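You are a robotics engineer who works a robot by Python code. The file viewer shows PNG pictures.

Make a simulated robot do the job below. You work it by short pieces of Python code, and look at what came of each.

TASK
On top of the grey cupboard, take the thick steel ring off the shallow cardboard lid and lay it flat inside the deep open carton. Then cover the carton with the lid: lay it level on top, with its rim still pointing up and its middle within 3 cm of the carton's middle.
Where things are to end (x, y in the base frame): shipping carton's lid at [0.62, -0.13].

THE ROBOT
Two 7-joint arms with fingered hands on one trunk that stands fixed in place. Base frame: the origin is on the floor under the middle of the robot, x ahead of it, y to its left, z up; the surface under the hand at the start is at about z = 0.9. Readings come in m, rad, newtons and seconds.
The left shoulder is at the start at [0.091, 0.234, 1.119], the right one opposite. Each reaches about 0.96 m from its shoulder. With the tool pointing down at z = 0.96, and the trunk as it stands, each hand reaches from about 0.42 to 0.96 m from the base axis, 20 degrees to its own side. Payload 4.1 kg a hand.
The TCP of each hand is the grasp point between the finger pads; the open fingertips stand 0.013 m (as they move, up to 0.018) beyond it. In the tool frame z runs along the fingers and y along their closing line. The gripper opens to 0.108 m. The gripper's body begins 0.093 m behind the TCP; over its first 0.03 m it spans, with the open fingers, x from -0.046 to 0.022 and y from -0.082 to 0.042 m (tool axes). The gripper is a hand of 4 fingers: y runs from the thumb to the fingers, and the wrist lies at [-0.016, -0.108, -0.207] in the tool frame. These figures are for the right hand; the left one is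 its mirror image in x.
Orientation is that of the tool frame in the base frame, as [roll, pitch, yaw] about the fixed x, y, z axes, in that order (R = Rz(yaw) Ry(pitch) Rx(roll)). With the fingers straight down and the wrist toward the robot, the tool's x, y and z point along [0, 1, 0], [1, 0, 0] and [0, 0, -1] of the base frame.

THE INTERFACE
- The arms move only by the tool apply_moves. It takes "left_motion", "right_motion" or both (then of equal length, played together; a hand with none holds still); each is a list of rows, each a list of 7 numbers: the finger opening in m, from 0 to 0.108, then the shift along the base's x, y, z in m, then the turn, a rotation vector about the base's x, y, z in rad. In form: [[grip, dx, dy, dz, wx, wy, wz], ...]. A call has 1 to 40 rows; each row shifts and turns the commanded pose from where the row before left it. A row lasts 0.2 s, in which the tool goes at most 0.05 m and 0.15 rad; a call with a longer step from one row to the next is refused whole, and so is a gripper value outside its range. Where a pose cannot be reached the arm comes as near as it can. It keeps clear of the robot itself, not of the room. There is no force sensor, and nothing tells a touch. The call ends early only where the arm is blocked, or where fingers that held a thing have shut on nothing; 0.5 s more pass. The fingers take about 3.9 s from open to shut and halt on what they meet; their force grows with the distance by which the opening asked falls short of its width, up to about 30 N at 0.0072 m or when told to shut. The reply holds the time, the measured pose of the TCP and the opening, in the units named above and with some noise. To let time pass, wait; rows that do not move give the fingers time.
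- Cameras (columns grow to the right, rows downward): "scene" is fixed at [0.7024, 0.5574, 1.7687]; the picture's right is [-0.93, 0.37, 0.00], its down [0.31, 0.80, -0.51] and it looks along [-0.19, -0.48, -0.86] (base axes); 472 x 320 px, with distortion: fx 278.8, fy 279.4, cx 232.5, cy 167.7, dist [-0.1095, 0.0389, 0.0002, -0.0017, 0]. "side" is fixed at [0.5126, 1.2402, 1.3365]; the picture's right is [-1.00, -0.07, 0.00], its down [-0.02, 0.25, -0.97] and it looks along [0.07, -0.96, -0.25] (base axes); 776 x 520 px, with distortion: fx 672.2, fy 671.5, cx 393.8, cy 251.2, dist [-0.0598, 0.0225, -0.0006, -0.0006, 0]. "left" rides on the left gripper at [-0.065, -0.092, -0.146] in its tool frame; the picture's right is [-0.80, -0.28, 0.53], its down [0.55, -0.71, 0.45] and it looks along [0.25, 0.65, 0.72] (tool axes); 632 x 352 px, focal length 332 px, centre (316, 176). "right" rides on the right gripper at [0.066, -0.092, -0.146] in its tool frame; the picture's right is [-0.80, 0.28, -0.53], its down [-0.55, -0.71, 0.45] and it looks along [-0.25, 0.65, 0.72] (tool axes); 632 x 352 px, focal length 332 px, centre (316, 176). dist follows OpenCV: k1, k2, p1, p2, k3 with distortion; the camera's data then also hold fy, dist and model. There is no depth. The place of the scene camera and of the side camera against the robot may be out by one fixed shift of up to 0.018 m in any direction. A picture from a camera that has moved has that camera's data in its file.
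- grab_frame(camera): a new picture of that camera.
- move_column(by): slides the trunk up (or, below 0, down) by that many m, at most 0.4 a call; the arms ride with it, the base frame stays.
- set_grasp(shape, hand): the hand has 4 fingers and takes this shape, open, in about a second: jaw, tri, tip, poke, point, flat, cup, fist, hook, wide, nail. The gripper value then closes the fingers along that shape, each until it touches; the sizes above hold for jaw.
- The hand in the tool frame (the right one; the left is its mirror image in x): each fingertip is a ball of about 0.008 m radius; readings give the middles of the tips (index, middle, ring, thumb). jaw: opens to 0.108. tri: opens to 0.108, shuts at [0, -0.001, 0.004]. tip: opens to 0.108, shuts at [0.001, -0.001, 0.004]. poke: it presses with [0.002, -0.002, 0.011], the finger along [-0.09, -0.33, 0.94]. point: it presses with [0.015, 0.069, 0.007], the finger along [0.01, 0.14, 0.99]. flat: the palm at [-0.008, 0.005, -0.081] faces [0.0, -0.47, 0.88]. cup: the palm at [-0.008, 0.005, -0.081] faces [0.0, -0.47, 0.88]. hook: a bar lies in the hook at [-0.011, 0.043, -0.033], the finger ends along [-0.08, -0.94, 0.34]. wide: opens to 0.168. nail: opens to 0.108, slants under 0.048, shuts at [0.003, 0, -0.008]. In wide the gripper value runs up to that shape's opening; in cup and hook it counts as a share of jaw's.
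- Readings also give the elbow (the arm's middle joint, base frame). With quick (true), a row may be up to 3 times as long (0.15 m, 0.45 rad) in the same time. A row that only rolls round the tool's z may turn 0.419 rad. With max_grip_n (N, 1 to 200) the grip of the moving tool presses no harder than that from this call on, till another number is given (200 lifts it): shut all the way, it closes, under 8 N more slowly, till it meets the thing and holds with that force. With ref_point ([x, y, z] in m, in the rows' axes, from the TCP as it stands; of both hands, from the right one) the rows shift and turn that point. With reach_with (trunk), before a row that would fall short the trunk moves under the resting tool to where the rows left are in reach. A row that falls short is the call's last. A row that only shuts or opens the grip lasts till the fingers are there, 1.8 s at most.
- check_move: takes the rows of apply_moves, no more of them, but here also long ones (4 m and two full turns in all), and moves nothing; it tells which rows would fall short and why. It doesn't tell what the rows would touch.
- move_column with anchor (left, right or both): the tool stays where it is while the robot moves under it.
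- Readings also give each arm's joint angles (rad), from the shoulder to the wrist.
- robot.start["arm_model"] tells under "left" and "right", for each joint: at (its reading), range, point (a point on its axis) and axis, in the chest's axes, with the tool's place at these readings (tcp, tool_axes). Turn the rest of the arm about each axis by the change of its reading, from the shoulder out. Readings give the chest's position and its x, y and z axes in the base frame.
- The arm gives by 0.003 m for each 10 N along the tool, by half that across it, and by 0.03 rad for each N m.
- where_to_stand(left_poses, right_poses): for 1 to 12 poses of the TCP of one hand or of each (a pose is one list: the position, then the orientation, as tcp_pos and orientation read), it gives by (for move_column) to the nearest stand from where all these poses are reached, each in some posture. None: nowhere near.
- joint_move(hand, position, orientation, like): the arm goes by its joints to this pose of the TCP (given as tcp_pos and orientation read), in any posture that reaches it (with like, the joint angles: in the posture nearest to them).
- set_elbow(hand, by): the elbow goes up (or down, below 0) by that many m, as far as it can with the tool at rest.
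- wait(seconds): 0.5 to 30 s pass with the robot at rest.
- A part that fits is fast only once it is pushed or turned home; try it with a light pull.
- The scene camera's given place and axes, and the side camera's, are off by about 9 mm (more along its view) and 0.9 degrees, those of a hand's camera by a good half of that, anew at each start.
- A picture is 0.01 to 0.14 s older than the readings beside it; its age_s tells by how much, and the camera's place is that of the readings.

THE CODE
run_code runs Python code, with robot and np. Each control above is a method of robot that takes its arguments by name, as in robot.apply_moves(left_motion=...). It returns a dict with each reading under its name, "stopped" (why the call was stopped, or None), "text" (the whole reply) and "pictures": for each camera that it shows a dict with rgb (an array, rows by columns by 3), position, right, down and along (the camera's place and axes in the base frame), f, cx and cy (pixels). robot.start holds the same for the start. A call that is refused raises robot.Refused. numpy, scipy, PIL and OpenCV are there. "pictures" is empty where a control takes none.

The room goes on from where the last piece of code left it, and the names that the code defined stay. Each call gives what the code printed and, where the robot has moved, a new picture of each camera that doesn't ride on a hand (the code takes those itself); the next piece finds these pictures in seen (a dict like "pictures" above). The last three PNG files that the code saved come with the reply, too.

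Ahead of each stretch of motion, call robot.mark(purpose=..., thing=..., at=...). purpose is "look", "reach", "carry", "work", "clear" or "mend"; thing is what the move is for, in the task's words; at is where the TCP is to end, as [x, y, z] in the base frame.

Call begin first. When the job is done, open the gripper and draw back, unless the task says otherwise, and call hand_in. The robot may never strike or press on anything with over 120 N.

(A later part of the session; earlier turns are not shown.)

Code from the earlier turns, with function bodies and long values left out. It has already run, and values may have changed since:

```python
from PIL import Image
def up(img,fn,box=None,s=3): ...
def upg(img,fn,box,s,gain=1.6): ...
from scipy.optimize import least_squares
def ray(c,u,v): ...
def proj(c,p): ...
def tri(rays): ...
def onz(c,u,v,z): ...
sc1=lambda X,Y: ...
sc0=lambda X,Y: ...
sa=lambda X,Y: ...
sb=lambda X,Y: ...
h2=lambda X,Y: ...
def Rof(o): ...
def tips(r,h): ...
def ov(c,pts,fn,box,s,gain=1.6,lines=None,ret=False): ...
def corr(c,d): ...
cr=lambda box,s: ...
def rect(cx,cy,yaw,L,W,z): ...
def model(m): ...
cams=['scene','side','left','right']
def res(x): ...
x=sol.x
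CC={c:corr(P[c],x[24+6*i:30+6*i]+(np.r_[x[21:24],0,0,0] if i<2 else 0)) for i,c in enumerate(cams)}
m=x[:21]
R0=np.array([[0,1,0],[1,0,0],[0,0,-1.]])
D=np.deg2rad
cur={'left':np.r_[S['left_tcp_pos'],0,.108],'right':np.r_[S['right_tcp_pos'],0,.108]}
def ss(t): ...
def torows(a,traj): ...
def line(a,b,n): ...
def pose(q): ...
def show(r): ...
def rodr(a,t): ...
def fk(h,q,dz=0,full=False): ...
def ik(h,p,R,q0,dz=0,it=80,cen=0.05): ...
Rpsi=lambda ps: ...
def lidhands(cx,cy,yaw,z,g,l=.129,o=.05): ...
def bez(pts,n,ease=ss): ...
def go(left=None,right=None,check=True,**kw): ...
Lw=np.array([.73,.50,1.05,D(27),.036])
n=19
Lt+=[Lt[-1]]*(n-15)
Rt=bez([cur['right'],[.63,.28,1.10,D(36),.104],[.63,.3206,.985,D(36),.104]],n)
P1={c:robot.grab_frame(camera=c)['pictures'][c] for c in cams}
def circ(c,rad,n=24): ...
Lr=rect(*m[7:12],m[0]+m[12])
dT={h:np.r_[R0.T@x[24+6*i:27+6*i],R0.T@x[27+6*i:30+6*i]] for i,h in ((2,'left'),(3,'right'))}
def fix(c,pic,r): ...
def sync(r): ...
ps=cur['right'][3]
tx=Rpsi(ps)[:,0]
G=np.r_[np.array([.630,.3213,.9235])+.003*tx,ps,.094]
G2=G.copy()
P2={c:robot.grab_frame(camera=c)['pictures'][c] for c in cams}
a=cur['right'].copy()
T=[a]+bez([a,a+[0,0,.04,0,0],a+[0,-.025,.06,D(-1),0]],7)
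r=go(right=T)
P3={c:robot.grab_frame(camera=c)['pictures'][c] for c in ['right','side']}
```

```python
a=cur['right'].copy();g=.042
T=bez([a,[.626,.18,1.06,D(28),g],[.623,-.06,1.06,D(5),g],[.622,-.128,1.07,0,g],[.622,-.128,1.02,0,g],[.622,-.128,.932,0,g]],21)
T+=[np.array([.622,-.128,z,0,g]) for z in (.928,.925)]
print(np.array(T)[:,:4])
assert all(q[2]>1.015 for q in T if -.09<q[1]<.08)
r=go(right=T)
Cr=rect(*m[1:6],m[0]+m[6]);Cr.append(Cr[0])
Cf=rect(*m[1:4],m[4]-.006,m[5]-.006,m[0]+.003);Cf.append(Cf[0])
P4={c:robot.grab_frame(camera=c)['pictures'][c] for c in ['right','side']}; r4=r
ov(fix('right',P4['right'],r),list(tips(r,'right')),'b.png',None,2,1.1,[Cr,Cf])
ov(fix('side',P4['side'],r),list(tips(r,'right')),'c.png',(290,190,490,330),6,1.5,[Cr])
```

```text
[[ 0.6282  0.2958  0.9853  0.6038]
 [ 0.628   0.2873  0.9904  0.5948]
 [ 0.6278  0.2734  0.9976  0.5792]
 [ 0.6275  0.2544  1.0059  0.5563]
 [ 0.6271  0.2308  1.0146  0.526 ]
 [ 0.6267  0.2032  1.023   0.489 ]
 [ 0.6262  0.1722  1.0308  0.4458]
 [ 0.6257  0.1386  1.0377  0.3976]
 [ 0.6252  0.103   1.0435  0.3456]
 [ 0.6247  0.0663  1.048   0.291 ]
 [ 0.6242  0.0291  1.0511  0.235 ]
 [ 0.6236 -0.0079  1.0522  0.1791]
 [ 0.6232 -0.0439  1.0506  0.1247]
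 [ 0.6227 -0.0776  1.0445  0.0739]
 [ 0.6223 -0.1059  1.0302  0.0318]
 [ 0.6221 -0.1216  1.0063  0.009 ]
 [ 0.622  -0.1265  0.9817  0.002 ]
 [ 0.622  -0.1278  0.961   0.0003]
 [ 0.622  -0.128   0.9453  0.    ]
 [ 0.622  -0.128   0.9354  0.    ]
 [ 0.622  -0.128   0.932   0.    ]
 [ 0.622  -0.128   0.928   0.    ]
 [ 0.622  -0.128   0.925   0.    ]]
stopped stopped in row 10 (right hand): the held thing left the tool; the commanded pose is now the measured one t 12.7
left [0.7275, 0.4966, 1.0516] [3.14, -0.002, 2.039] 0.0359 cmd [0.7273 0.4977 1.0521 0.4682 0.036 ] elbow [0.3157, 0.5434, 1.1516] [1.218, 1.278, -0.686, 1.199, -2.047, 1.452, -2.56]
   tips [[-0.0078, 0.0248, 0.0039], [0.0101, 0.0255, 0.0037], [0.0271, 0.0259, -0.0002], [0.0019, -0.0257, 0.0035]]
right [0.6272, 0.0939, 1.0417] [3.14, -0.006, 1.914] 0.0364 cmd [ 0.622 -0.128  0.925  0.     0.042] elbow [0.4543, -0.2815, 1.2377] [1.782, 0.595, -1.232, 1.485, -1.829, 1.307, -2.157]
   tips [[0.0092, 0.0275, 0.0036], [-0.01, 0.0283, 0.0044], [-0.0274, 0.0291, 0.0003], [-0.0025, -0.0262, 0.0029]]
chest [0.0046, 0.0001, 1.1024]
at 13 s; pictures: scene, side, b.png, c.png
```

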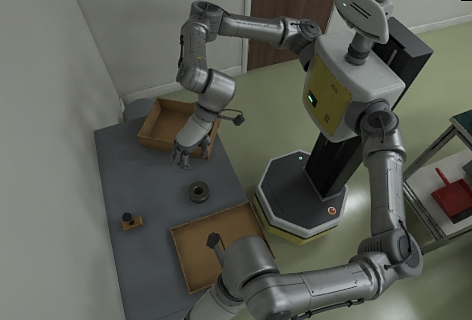

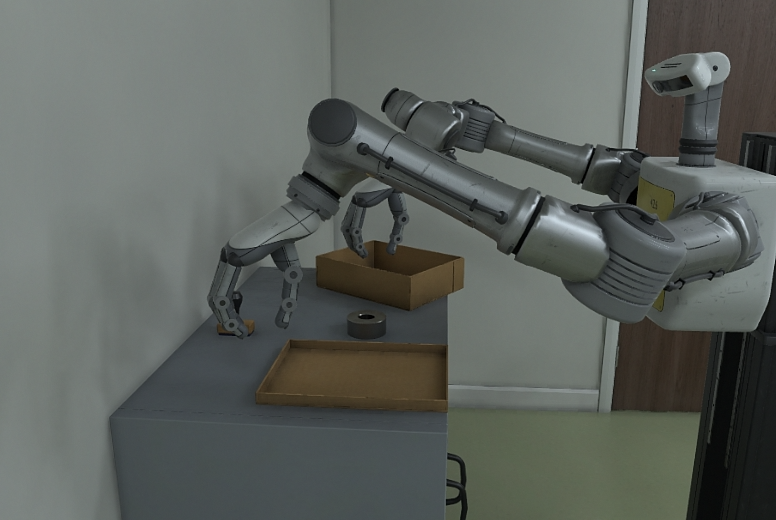

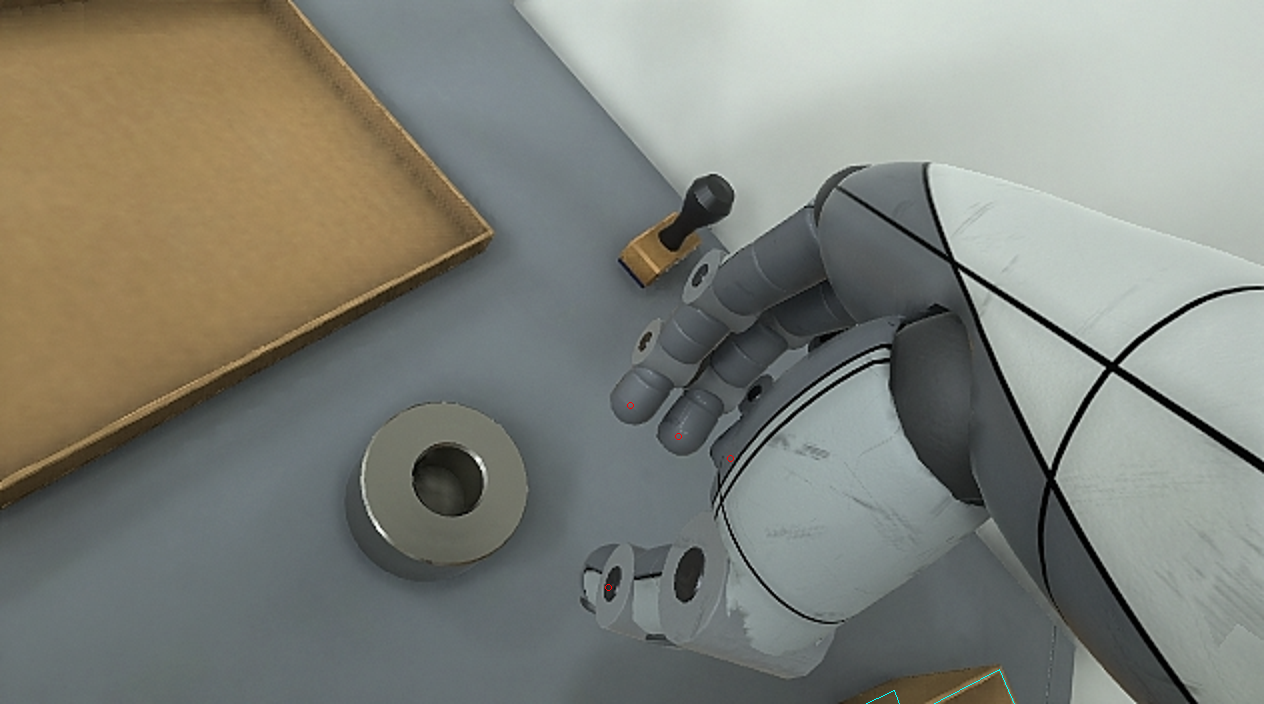

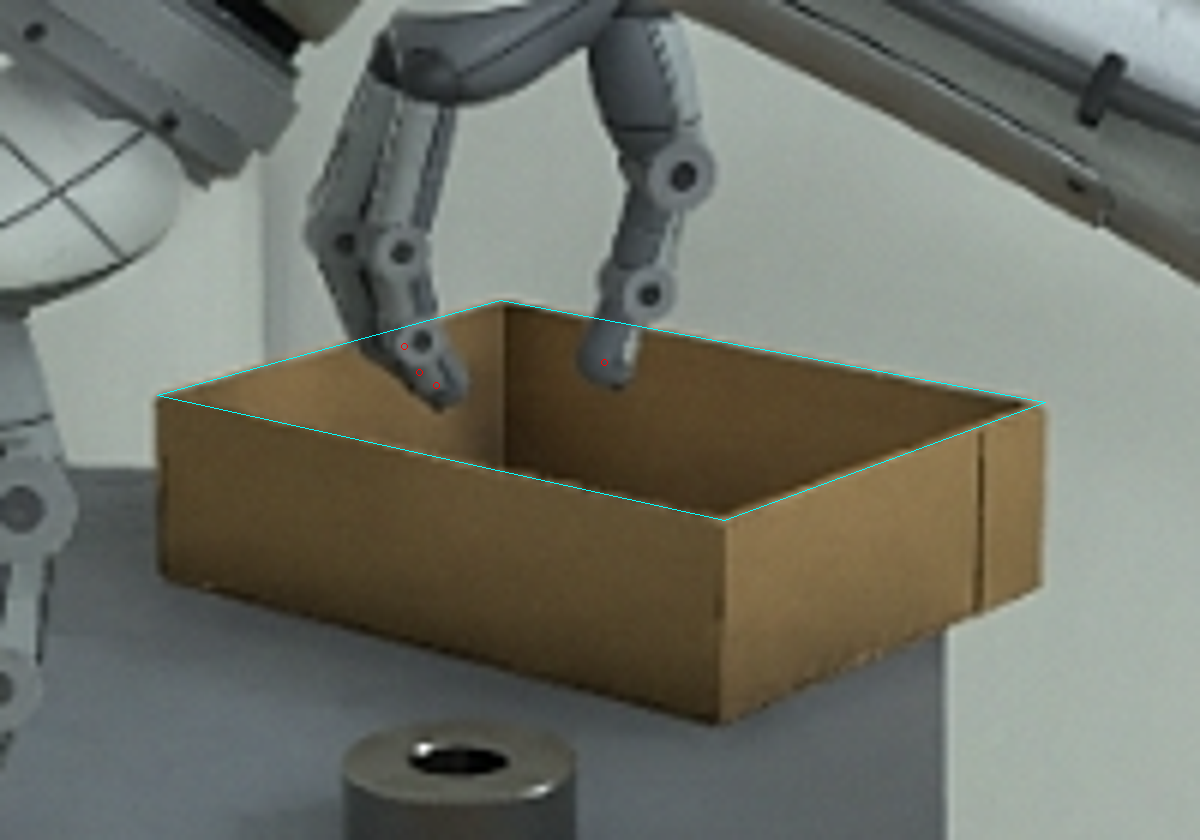

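```python
print(r['text'])
sync(r);cur['right'][4]=.042
c=fix('right',P4['right'],r)
pts=[(360,480),(528,485),(440,402),(452,566),(385,422),(505,540)]
for z in (.928,.930,.932):
    Q=np.array([onz(c,*h2(*p),z) for p in pts])[:,:2]
    s_=least_squares(lambda v:np.linalg.norm(Q-v[:2],axis=1)-v[2],[.6,.15,.035]);print(z,s_.x,onz(c,*h2(449,478),z))
cs=fix('side',P4['side'],r)
p,e=tri([ray(c,*h2(449,478)),ray(cs,*cr((290,190),6)(459,761))]);print(p,e)
ring=p
ov(c,[],'b.png',None,2,1.1,[Lr,circ(ring,.035),circ(np.r_[ring[:2],m[0]],.035)])
ov(cs,[],'c.png',(240,290,470,430),5.5,1.5,[Lr,circ(ring,.035)])
im=Image.new('RGB',(1500,900))
for i,PP in enumerate((P2,P3)): im.paste(ov(PP['right'],[],'',(245,165,370,345),5,1.5,ret=True),(750*i,0))
im.save('a.png')
```

```text
clock: 12.7
left_tcp_pos: [0.7275, 0.4966, 1.0516]
left_orientation: [3.14, -0.002, 2.039]
left_opening: 0.0359
left_shape: jaw
left_fingertips: [[-0.0078, 0.0248, 0.0039], [0.0101, 0.0255, 0.0037], [0.0271, 0.0259, -0.0002], [0.0019, -0.0257, 0.0035]]
left_joint angles: [1.218, 1.278, -0.686, 1.199, -2.047, 1.452, -2.56]
left_elbow: [0.3157, 0.5434, 1.1516]
right_tcp_pos: [0.6272, 0.0939, 1.0417]
right_orientation: [3.14, -0.006, 1.914]
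right_opening: 0.0364
right_shape: jaw
right_fingertips: [[0.0092, 0.0275, 0.0036], [-0.01, 0.0283, 0.0044], [-0.0274, 0.0291, 0.0003], [-0.0025, -0.0262, 0.0029]]
right_joint angles: [1.782, 0.595, -1.232, 1.485, -1.829, 1.307, -2.157]
right_elbow: [0.4543, -0.2815, 1.2377]
right joints allow a turn about the tool's z of: [1.92, -0.524]
trunk travel left (down, up): [-0.608, 0.332]
chest position: [0.0046, 0.0001, 1.1024]
chest axes: [[1.0, 0.0002, -0.0047], [-0.0002, 1.0, -0.0006], [0.0047, 0.0006, 1.0]]
stopped in row 10 (right hand): the held thing left the tool; the commanded pose is now the measured one
0.928 [0.6446 0.1336 0.035 ] [0.6449 0.134  0.928 ]
0.93 [0.6437 0.1336 0.0348] [0.6439 0.1339 0.93  ]
0.932 [0.6427 0.1335 0.0345] [0.6429 0.1338 0.932 ]
[0.6424 0.1339 0.9311] [0.0008, 0.0008]
at 13 s; pictures: b.png, c.png, a.png
```

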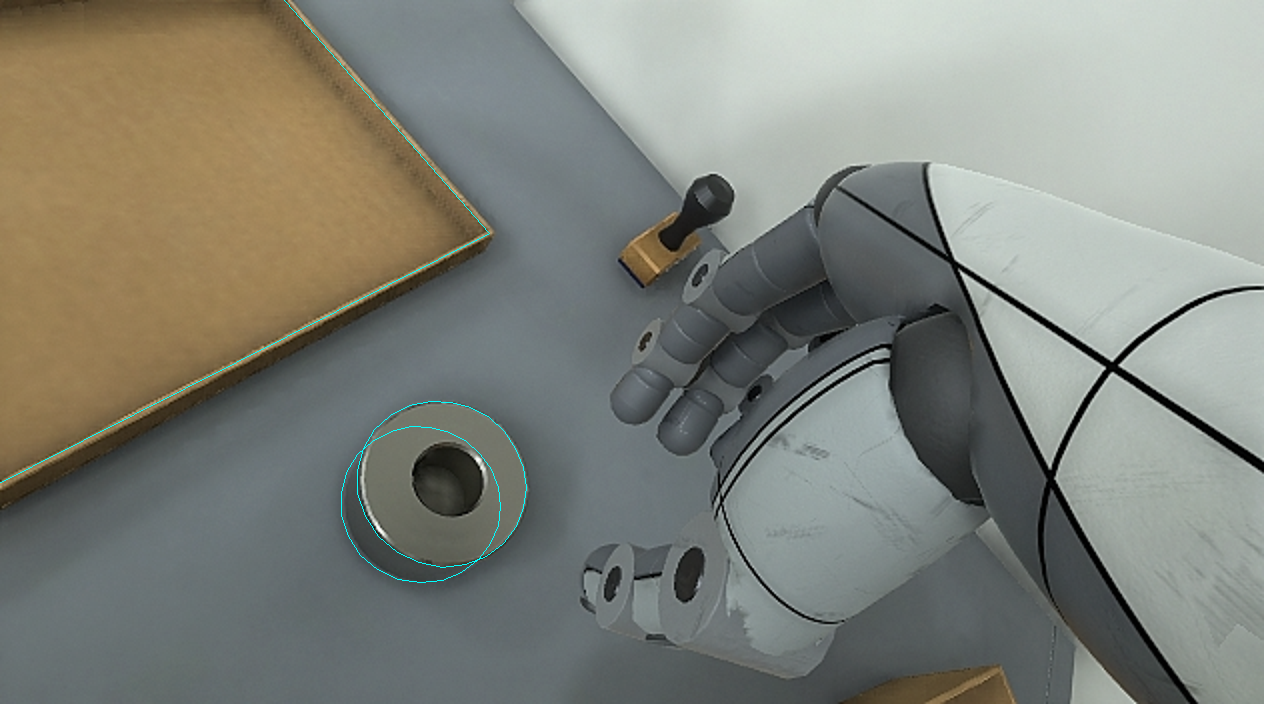

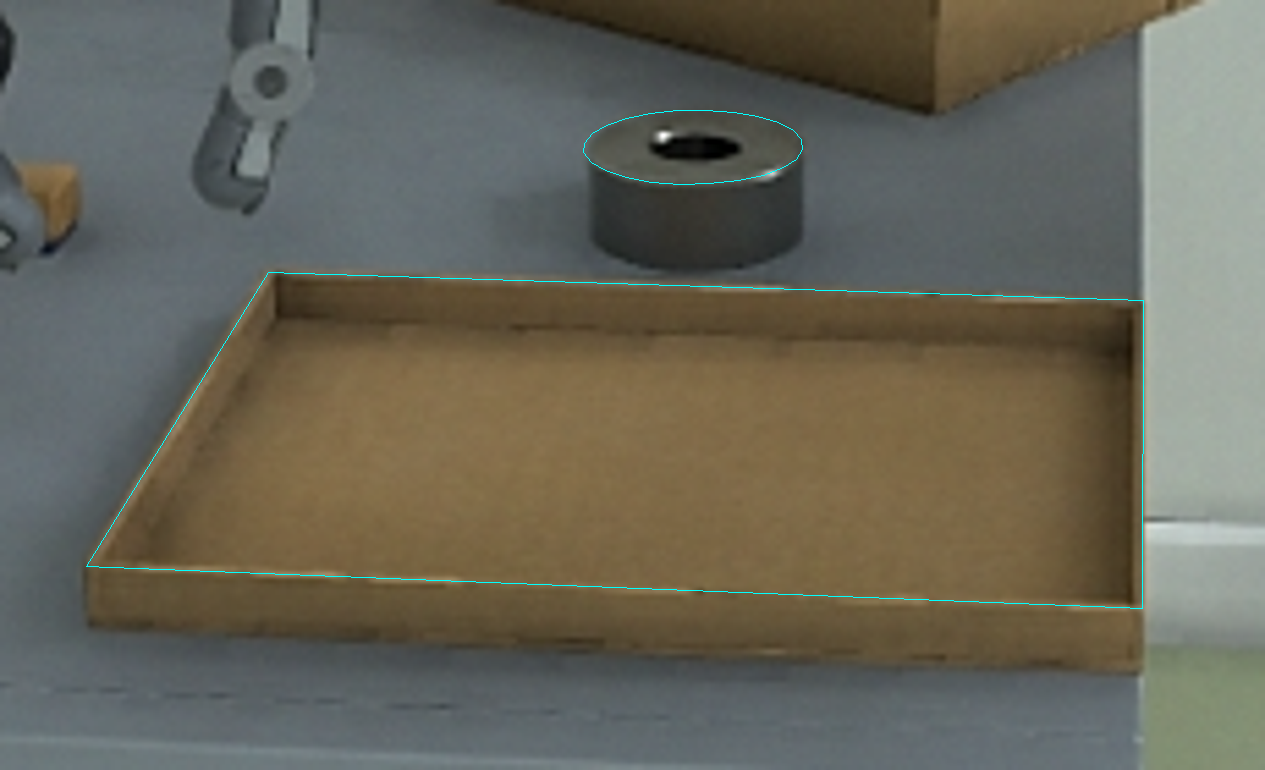

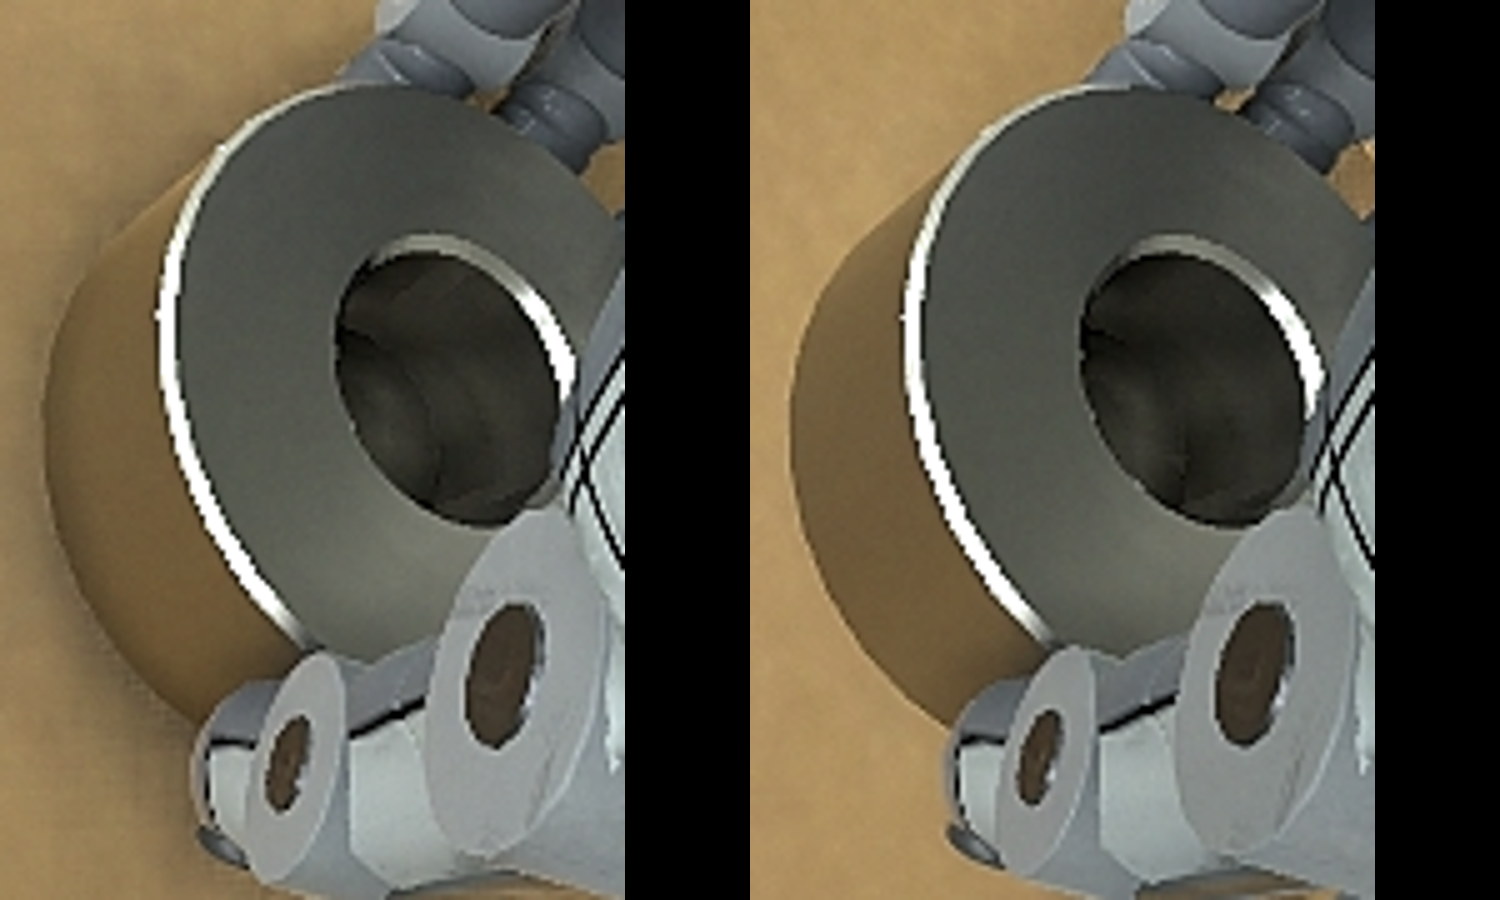

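```python
ps=D(10);tx=Rpsi(ps)[:,0]
G=np.r_[np.array([.6428,.1337,.9185])+.0062*tx,ps,.094]
robot.mark(purpose='mend',thing='thick steel ring',at=[float(v) for v in G[:3]])
a=cur['right'].copy();a[4]=.094
T=bez([a,G+[0,0,.085,0,0],G+[0,0,.05,0,0],G],15)
G2=G.copy();G2[4]=0
r=go(right=T+[G2]*4)
P5={c:robot.grab_frame(camera=c)['pictures'][c] for c in ['right','side']}; r5=r
ov(fix('right',P5['right'],r),list(tips(r,'right')),'b.png',None,2,1.1,[circ(ring,.035)])
ov(fix('side',P5['side'],r),list(tips(r,'right')),'c.png',(310,260,430,350),9,1.5,[circ(ring,.035)])
```

```text
stopped None t 18.9
left [0.7277, 0.4983, 1.0503] [3.14, -0.001, 2.039] 0.0359 cmd [0.7275 0.4966 1.0516 0.4682 0.036 ] elbow [0.3157, 0.5434, 1.1516] [1.218, 1.278, -0.686, 1.201, -2.049, 1.454, -2.559]
   tips [[-0.0078, 0.0248, 0.0039], [0.0101, 0.0255, 0.0037], [0.0271, 0.0259, -0.0002], [0.0019, -0.0257, 0.0035]]
right [0.6391, 0.1415, 0.9182] [3.14, -0.007, 1.745] 0.0543 cmd [0.6417 0.1398 0.9185 0.1745 0.    ] elbow [0.4734, -0.2183, 1.1805] [1.7, 0.393, -1.368, 1.384, -2.019, 1.265, -1.876]
   tips [[0.0096, 0.0362, 0.0038], [-0.0092, 0.0399, 0.004], [-0.0278, 0.0361, -0.0002], [-0.0042, -0.0394, 0.004]]
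chest [0.0057, 0.003, 1.1011]
at 19 s; pictures: scene, side, b.png, c.png
```

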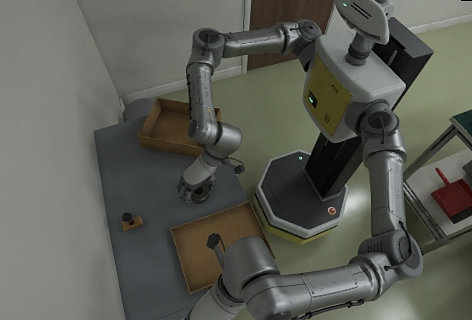

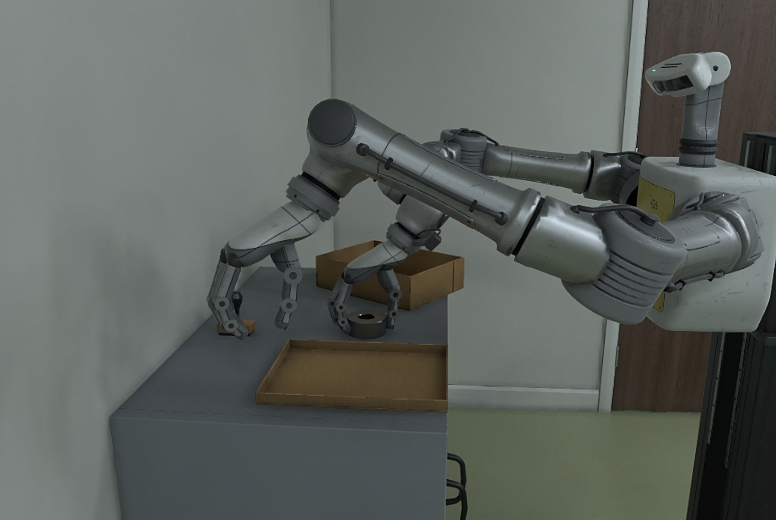

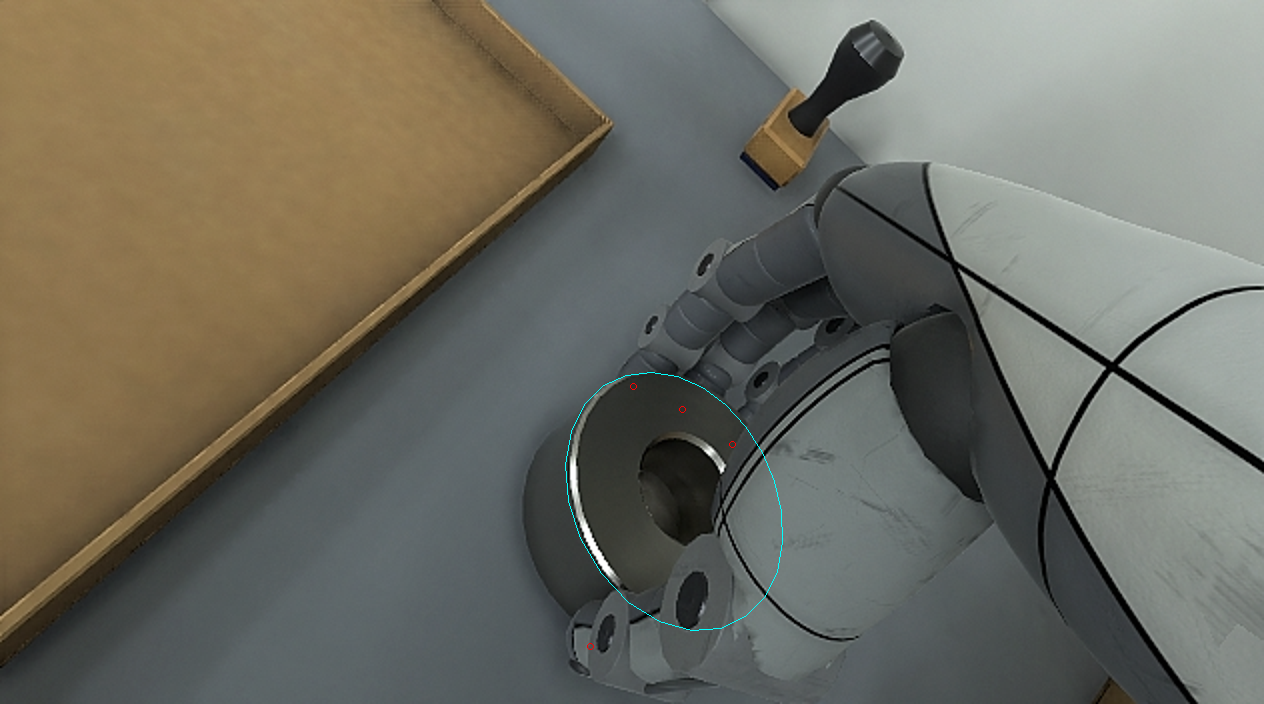

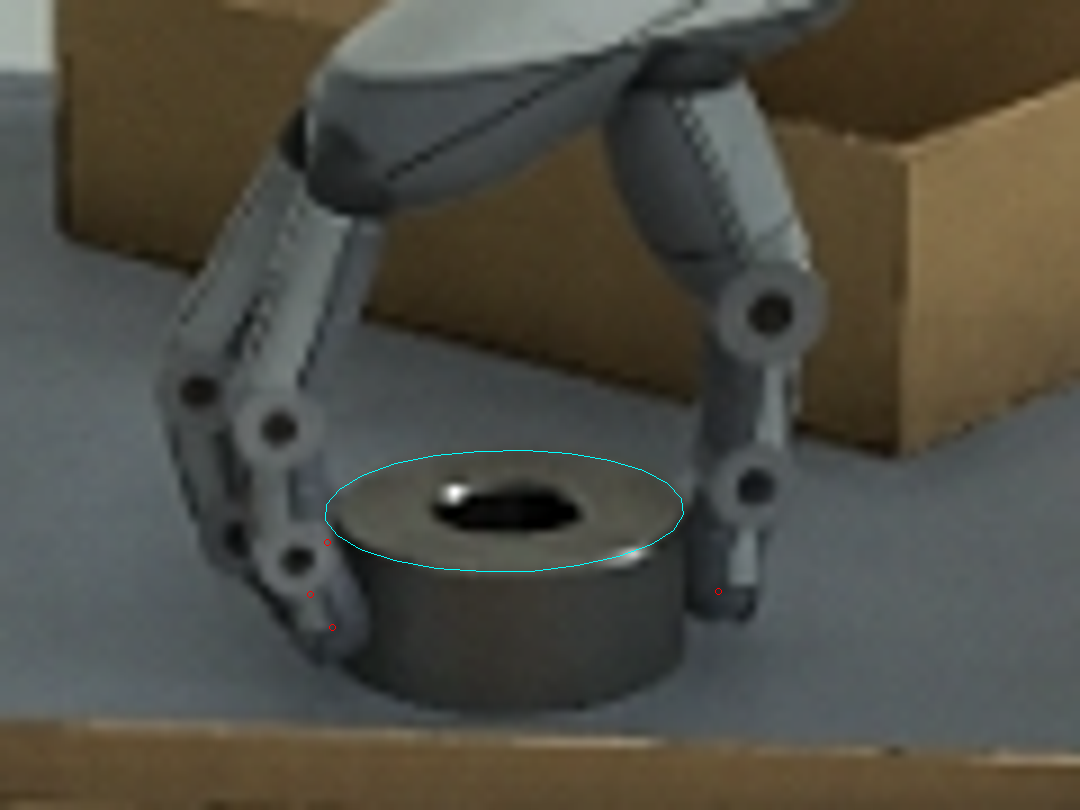

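```python
sync(r)
robot.mark(purpose='carry',thing='thick steel ring',at=[.622,-.122,.921])
a=cur['right'].copy();ps=a[3]
T=bez([a,a+[0,0,.06,0,0],[.634,.075,1.01,ps,0]],12)
r=go(right=T)
P6={c:robot.grab_frame(camera=c)['pictures'][c] for c in ['right','side']}; r6=r
im=Image.new('RGB',(1250,900))
for i,PP in enumerate((P5,P6)): im.paste(ov(PP['right'],[],'',(250,165,375,345),5,1.5,ret=True),(625*i,0))
im.save('a.png')
ov(fix('side',P6['side'],r),list(tips(r,'right')),'c.png',(310,210,430,300),9,1.5)
```

```text
stopped None t 21.8
left [0.7281, 0.4985, 1.0499] [-3.141, -0.001, 2.039] 0.0359 cmd [0.7277 0.4983 1.0503 0.4682 0.036 ] elbow [0.3185, 0.5454, 1.1502] [1.218, 1.279, -0.686, 1.203, -2.047, 1.454, -2.559]
   tips [[-0.0078, 0.0248, 0.0039], [0.0101, 0.0255, 0.0037], [0.0271, 0.0259, -0.0002], [0.0019, -0.0257, 0.0035]]
right [0.6352, 0.076, 1.0095] [-3.141, -0.009, 1.743] 0.0537 cmd [0.634  0.075  1.01   0.1742 0.    ] elbow [0.4539, -0.2867, 1.2323] [1.773, 0.602, -1.299, 1.518, -1.888, 1.337, -1.965]
   tips [[0.0096, 0.0362, 0.0038], [-0.0096, 0.04, 0.0048], [-0.027, 0.0357, -0.0006], [-0.0042, -0.0394, 0.004]]
chest [0.0065, 0.002, 1.1009]
at 22 s; pictures: scene, side, a.png, c.png
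```

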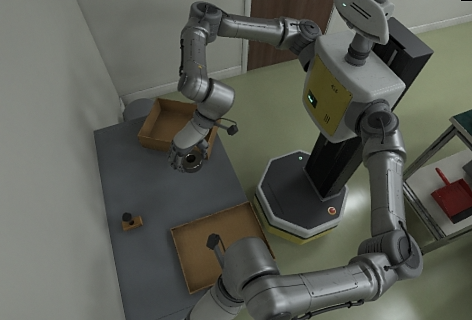

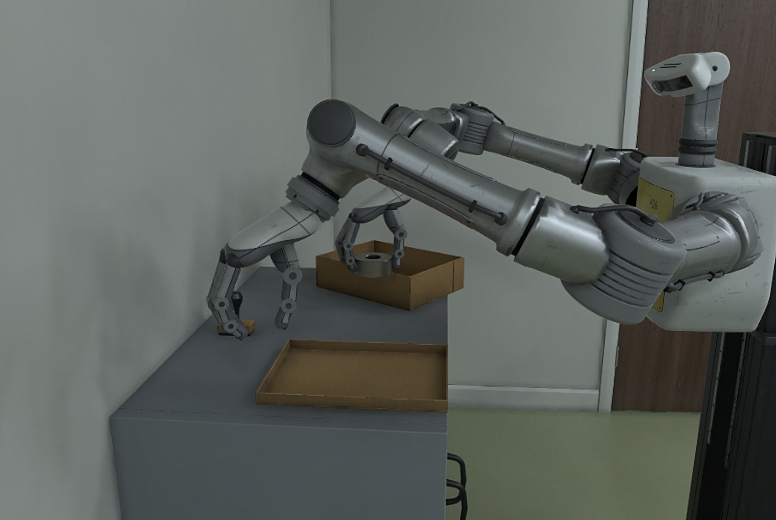

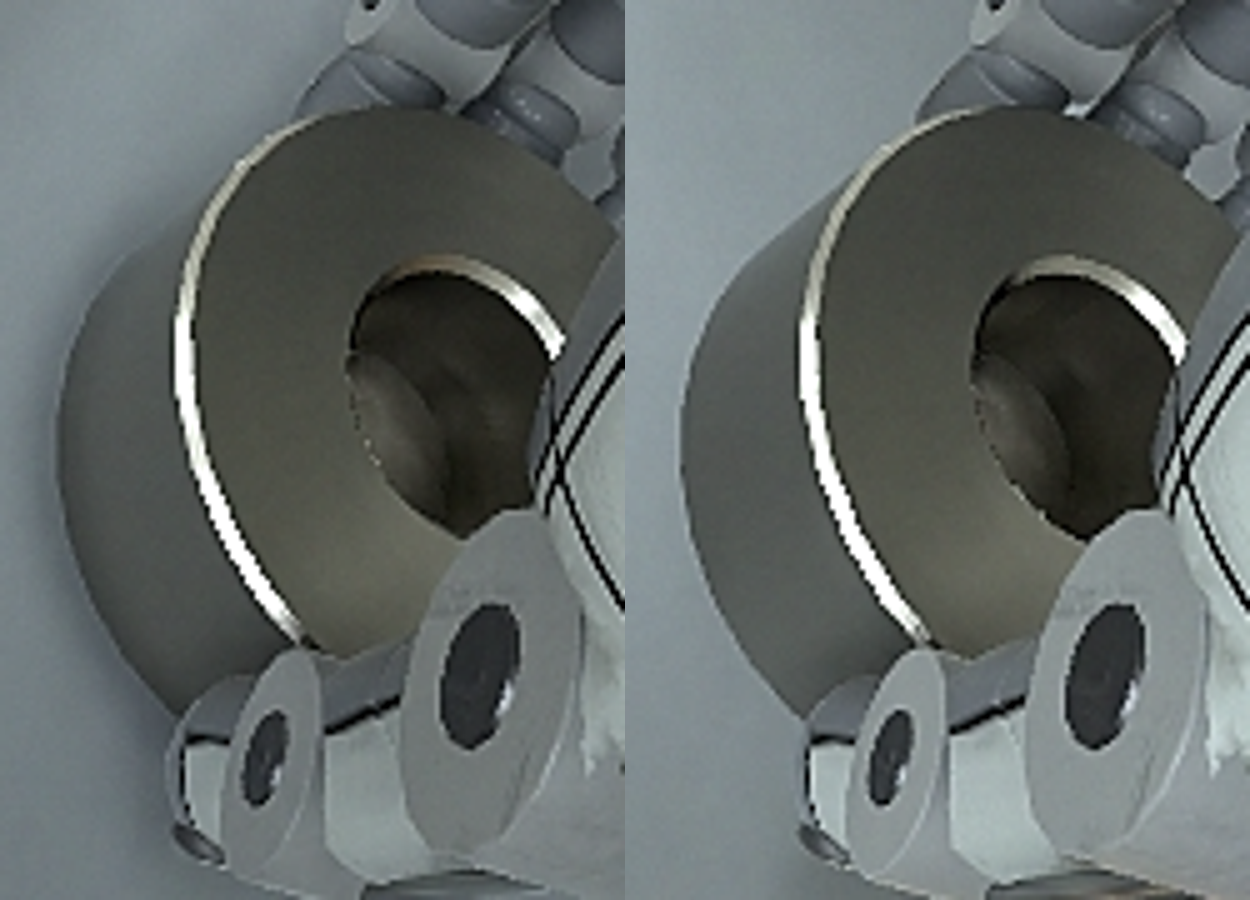

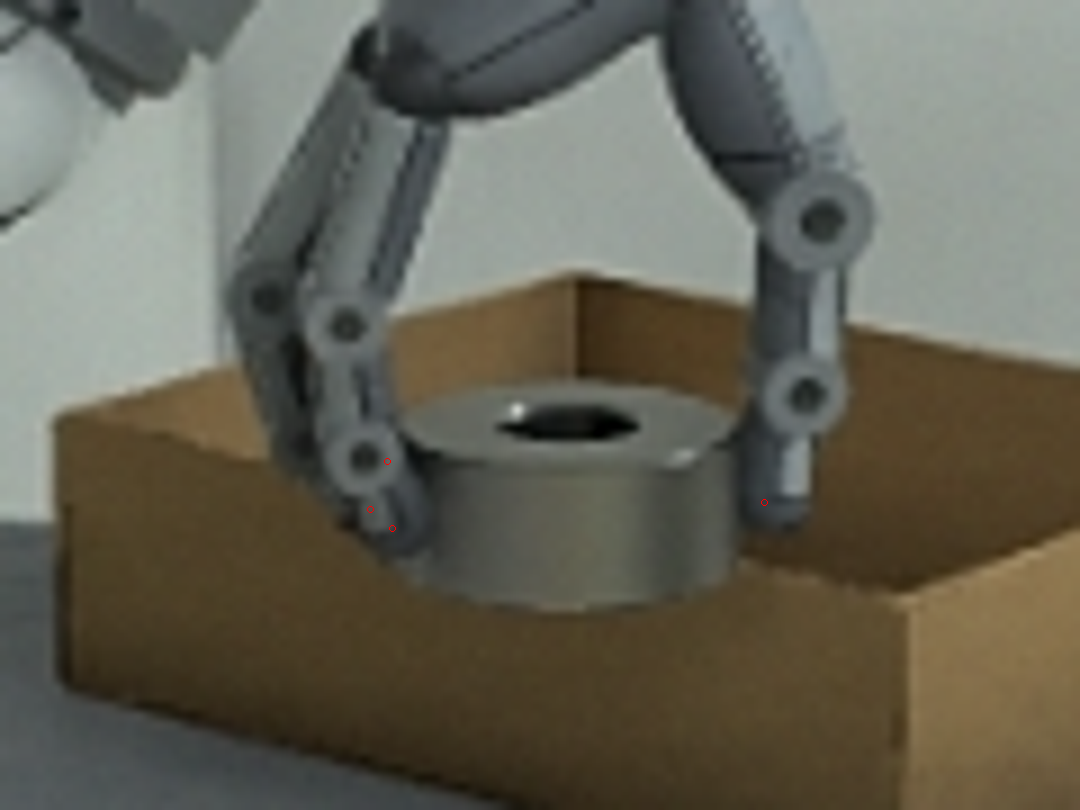

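```python
a=cur['right'].copy();ps=a[3]
T=bez([a,[.626,-.06,1.015,ps,0],[.62,-.127,1.025,ps,0],[.62,-.127,1.015,ps,0],[.62,-.127,.9205,ps,0]],23)
print(np.array(T)[:,:3])
assert all(q[2]>1.0 for q in T if -.095<q[1])
r=go(right=T)
P7={c:robot.grab_frame(camera=c)['pictures'][c] for c in ['right','side']}; r7=r
im=Image.new('RGB',(1250,900))
for i,PP in enumerate((P6,P7)): im.paste(ov(PP['right'],[],'',(250,165,375,345),5,1.5,ret=True),(625*i,0))
im.save('a.png')
ov(fix('right',P7['right'],r),list(tips(r,'right')),'b.png',None,2,1.1,[Cr,Cf])
ov(fix('side',P7['side'],r),list(tips(r,'right')),'c.png',(290,190,490,330),6,1.5,[Cr])
```

```text
[[ 0.6339  0.0735  1.0101]
 [ 0.6336  0.0691  1.0102]
 [ 0.6332  0.0621  1.0105]
 [ 0.6327  0.0527  1.0109]
 [ 0.632   0.0413  1.0114]
 [ 0.6311  0.0282  1.012 ]
 [ 0.6302  0.0135  1.0128]
 [ 0.6292 -0.0024  1.0136]
 [ 0.628  -0.0192  1.0145]
 [ 0.6268 -0.0368  1.0152]
 [ 0.6256 -0.0547  1.0158]
 [ 0.6242 -0.0728  1.0156]
 [ 0.6229 -0.0907  1.014 ]
 [ 0.6216 -0.1074  1.0088]
 [ 0.6207 -0.1192  0.9971]
 [ 0.6202 -0.1243  0.982 ]
 [ 0.6201 -0.1261  0.9674]
 [ 0.62   -0.1267  0.9542]
 [ 0.62   -0.1269  0.9428]
 [ 0.62   -0.127   0.9335]
 [ 0.62   -0.127   0.9265]
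 [ 0.62   -0.127   0.922 ]
 [ 0.62   -0.127   0.9205]]
stopped None t 26.9
left [0.7277, 0.498, 1.0502] [3.14, -0.001, 2.039] 0.0359 cmd [0.7277 0.4983 1.0503 0.4682 0.036 ] elbow [0.3185, 0.5454, 1.1502] [1.216, 1.279, -0.686, 1.199, -2.047, 1.45, -2.56]
   tips [[-0.0078, 0.0248, 0.0039], [0.0101, 0.0255, 0.0037], [0.0271, 0.0259, -0.0002], [0.0019, -0.0257, 0.0035]]
right [0.6224, -0.1278, 0.9212] [3.14, -0.007, 1.743] 0.0537 cmd [ 0.62   -0.127   0.9205  0.1742  0.    ] elbow [0.3885, -0.4678, 1.1799] [1.499, 1.065, -1.316, 1.873, -1.986, 1.152, -2.061]
   tips [[0.0096, 0.0362, 0.0038], [-0.0096, 0.04, 0.0048], [-0.0275, 0.0357, 0.0012], [-0.0042, -0.0394, 0.004]]
chest [0.0054, 0.0005, 1.101]
at 27 s; pictures: scene, side, a.png, b.png, c.png
```

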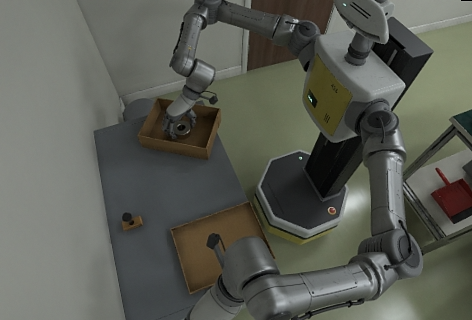

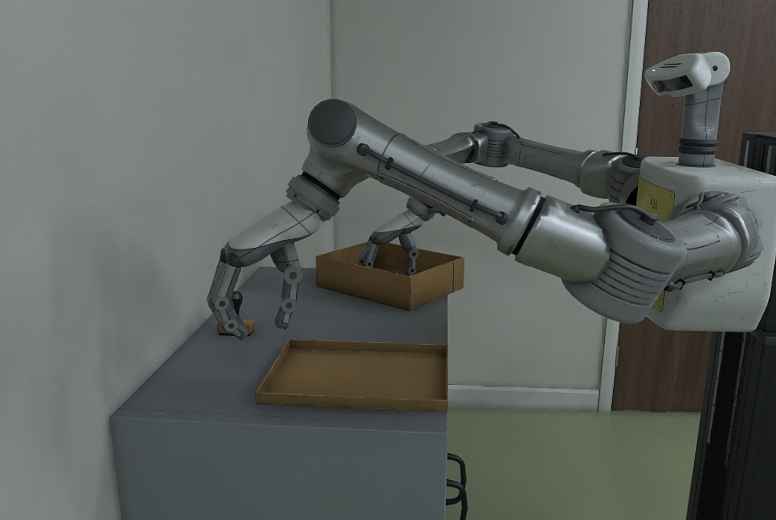

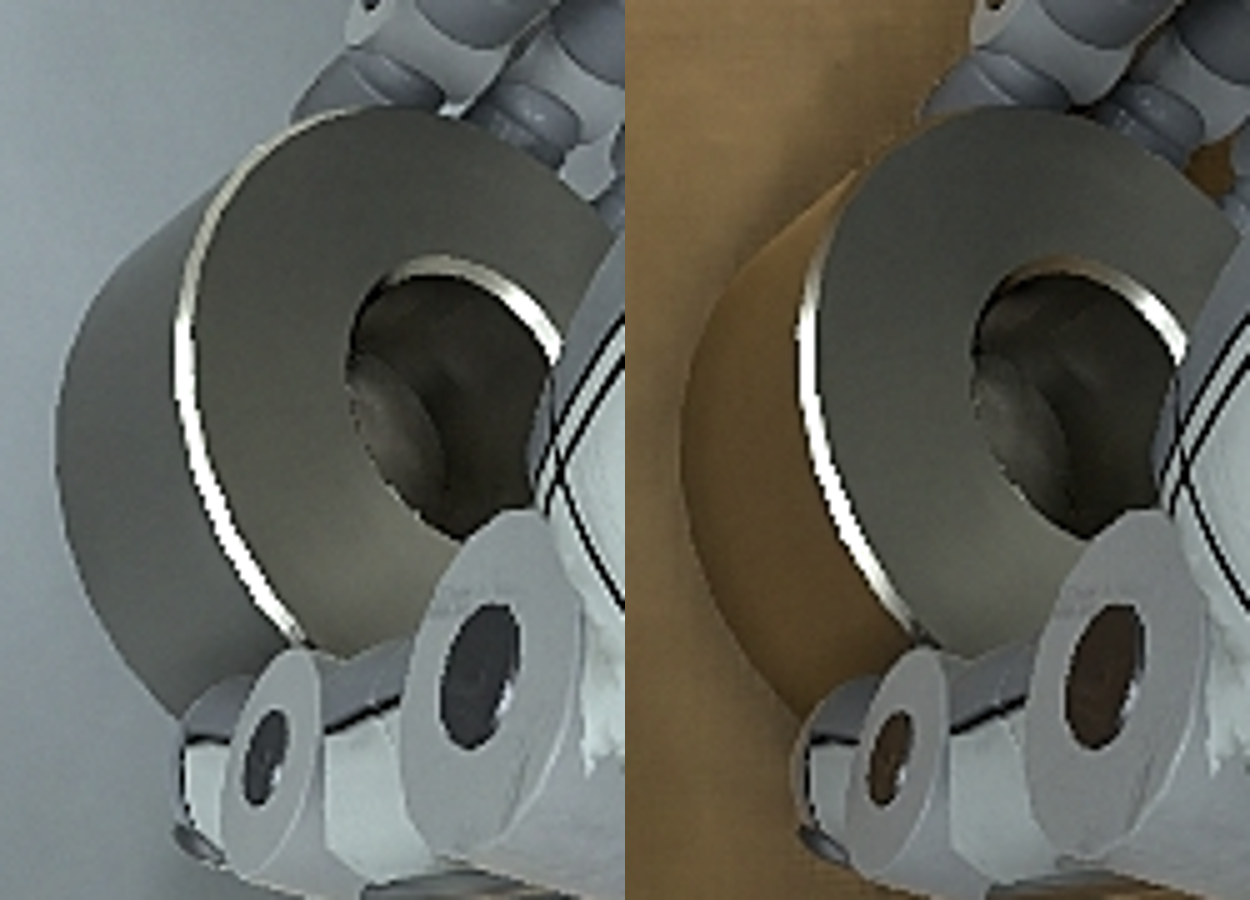

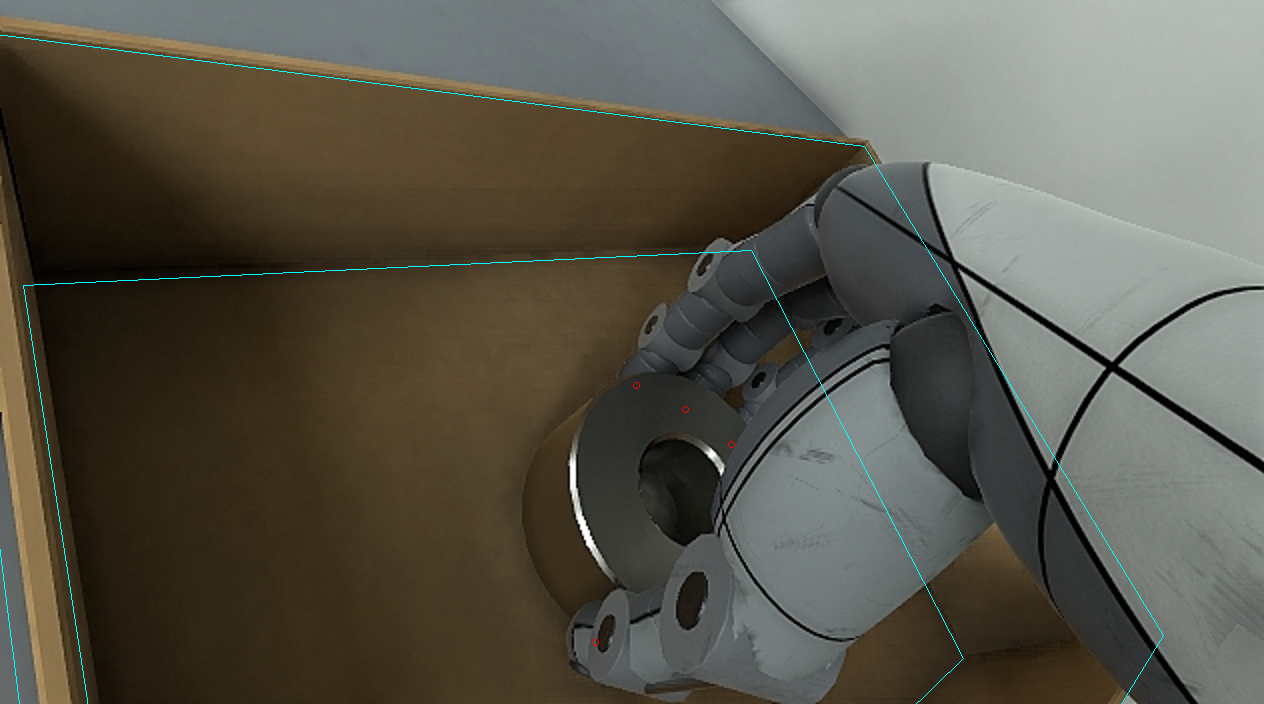

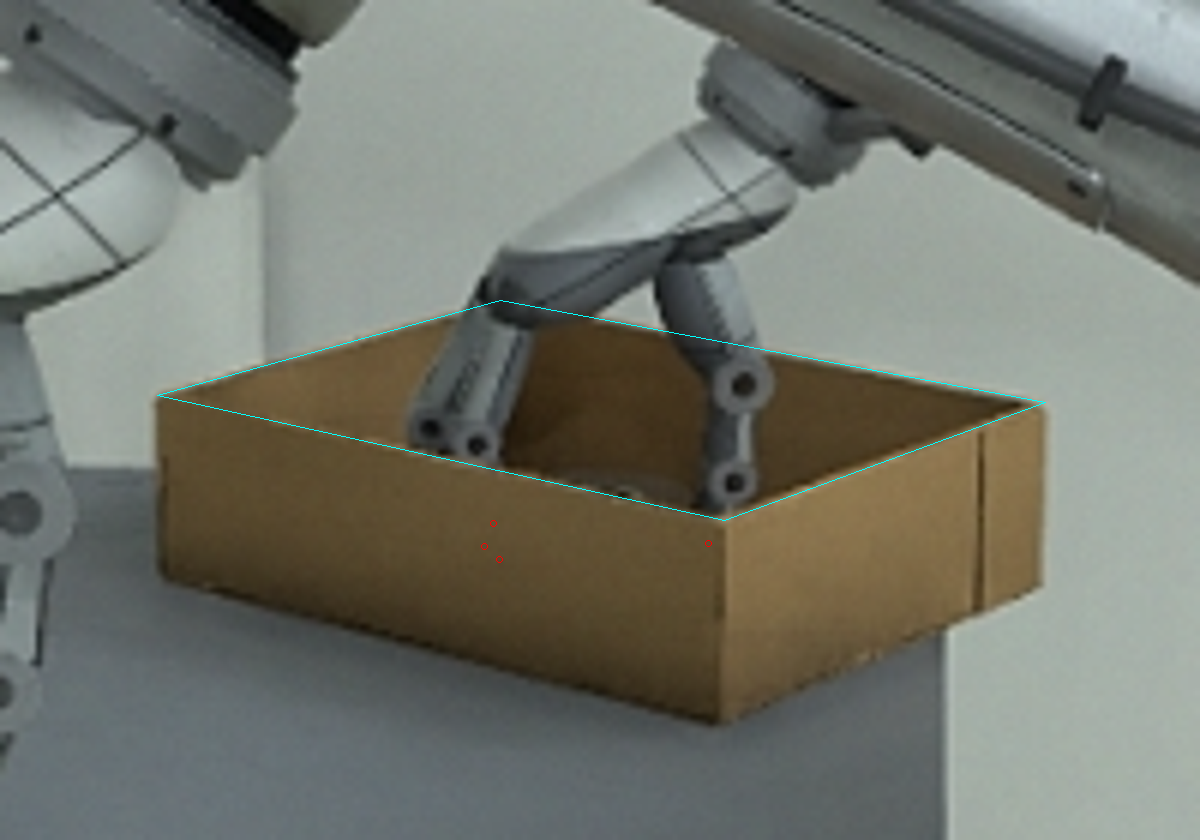

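```python
a=cur['right'].copy();a[4]=.086
b=np.array([.61,-.11,1.025,D(8),.086])
robot.mark(purpose='clear',thing='thick steel ring',at=[float(v) for v in b[:3]])
T=[a,a]+bez([a,a+[0,0,.085,0,0],b],7)
r=go(right=T)
P8={c:robot.grab_frame(camera=c)['pictures'][c] for c in ['right','side','scene']}; r8=r
ov(fix('right',P8['right'],r),list(tips(r,'right')),'b.png',None,2,1.1,[Cr,Cf])
```

```text
stopped None t 30.9
left [0.7277, 0.4983, 1.0502] [3.14, -0.001, 2.039] 0.0359 cmd [0.7277 0.4983 1.0503 0.4682 0.036 ] elbow [0.3185, 0.5454, 1.1502] [1.216, 1.278, -0.686, 1.197, -2.047, 1.45, -2.562]
   tips [[-0.0078, 0.0248, 0.0039], [0.0101, 0.0255, 0.0037], [0.0271, 0.0259, -0.0002], [0.0019, -0.0257, 0.0035]]
right [0.6124, -0.1123, 1.0252] [3.14, -0.006, 1.714] 0.086 cmd [ 0.61   -0.11    1.025   0.1396  0.086 ] elbow [0.3833, -0.4542, 1.2303] [1.653, 1.07, -1.239, 1.838, -1.822, 1.302, -2.094]
   tips [[0.0093, 0.0507, 0.0043], [-0.009, 0.0503, 0.0042], [-0.0271, 0.0509, 0.0015], [-0.0059, -0.0515, 0.0028]]
chest [0.0051, 0.0007, 1.101]
at 31 s; pictures: scene, side, b.png
```

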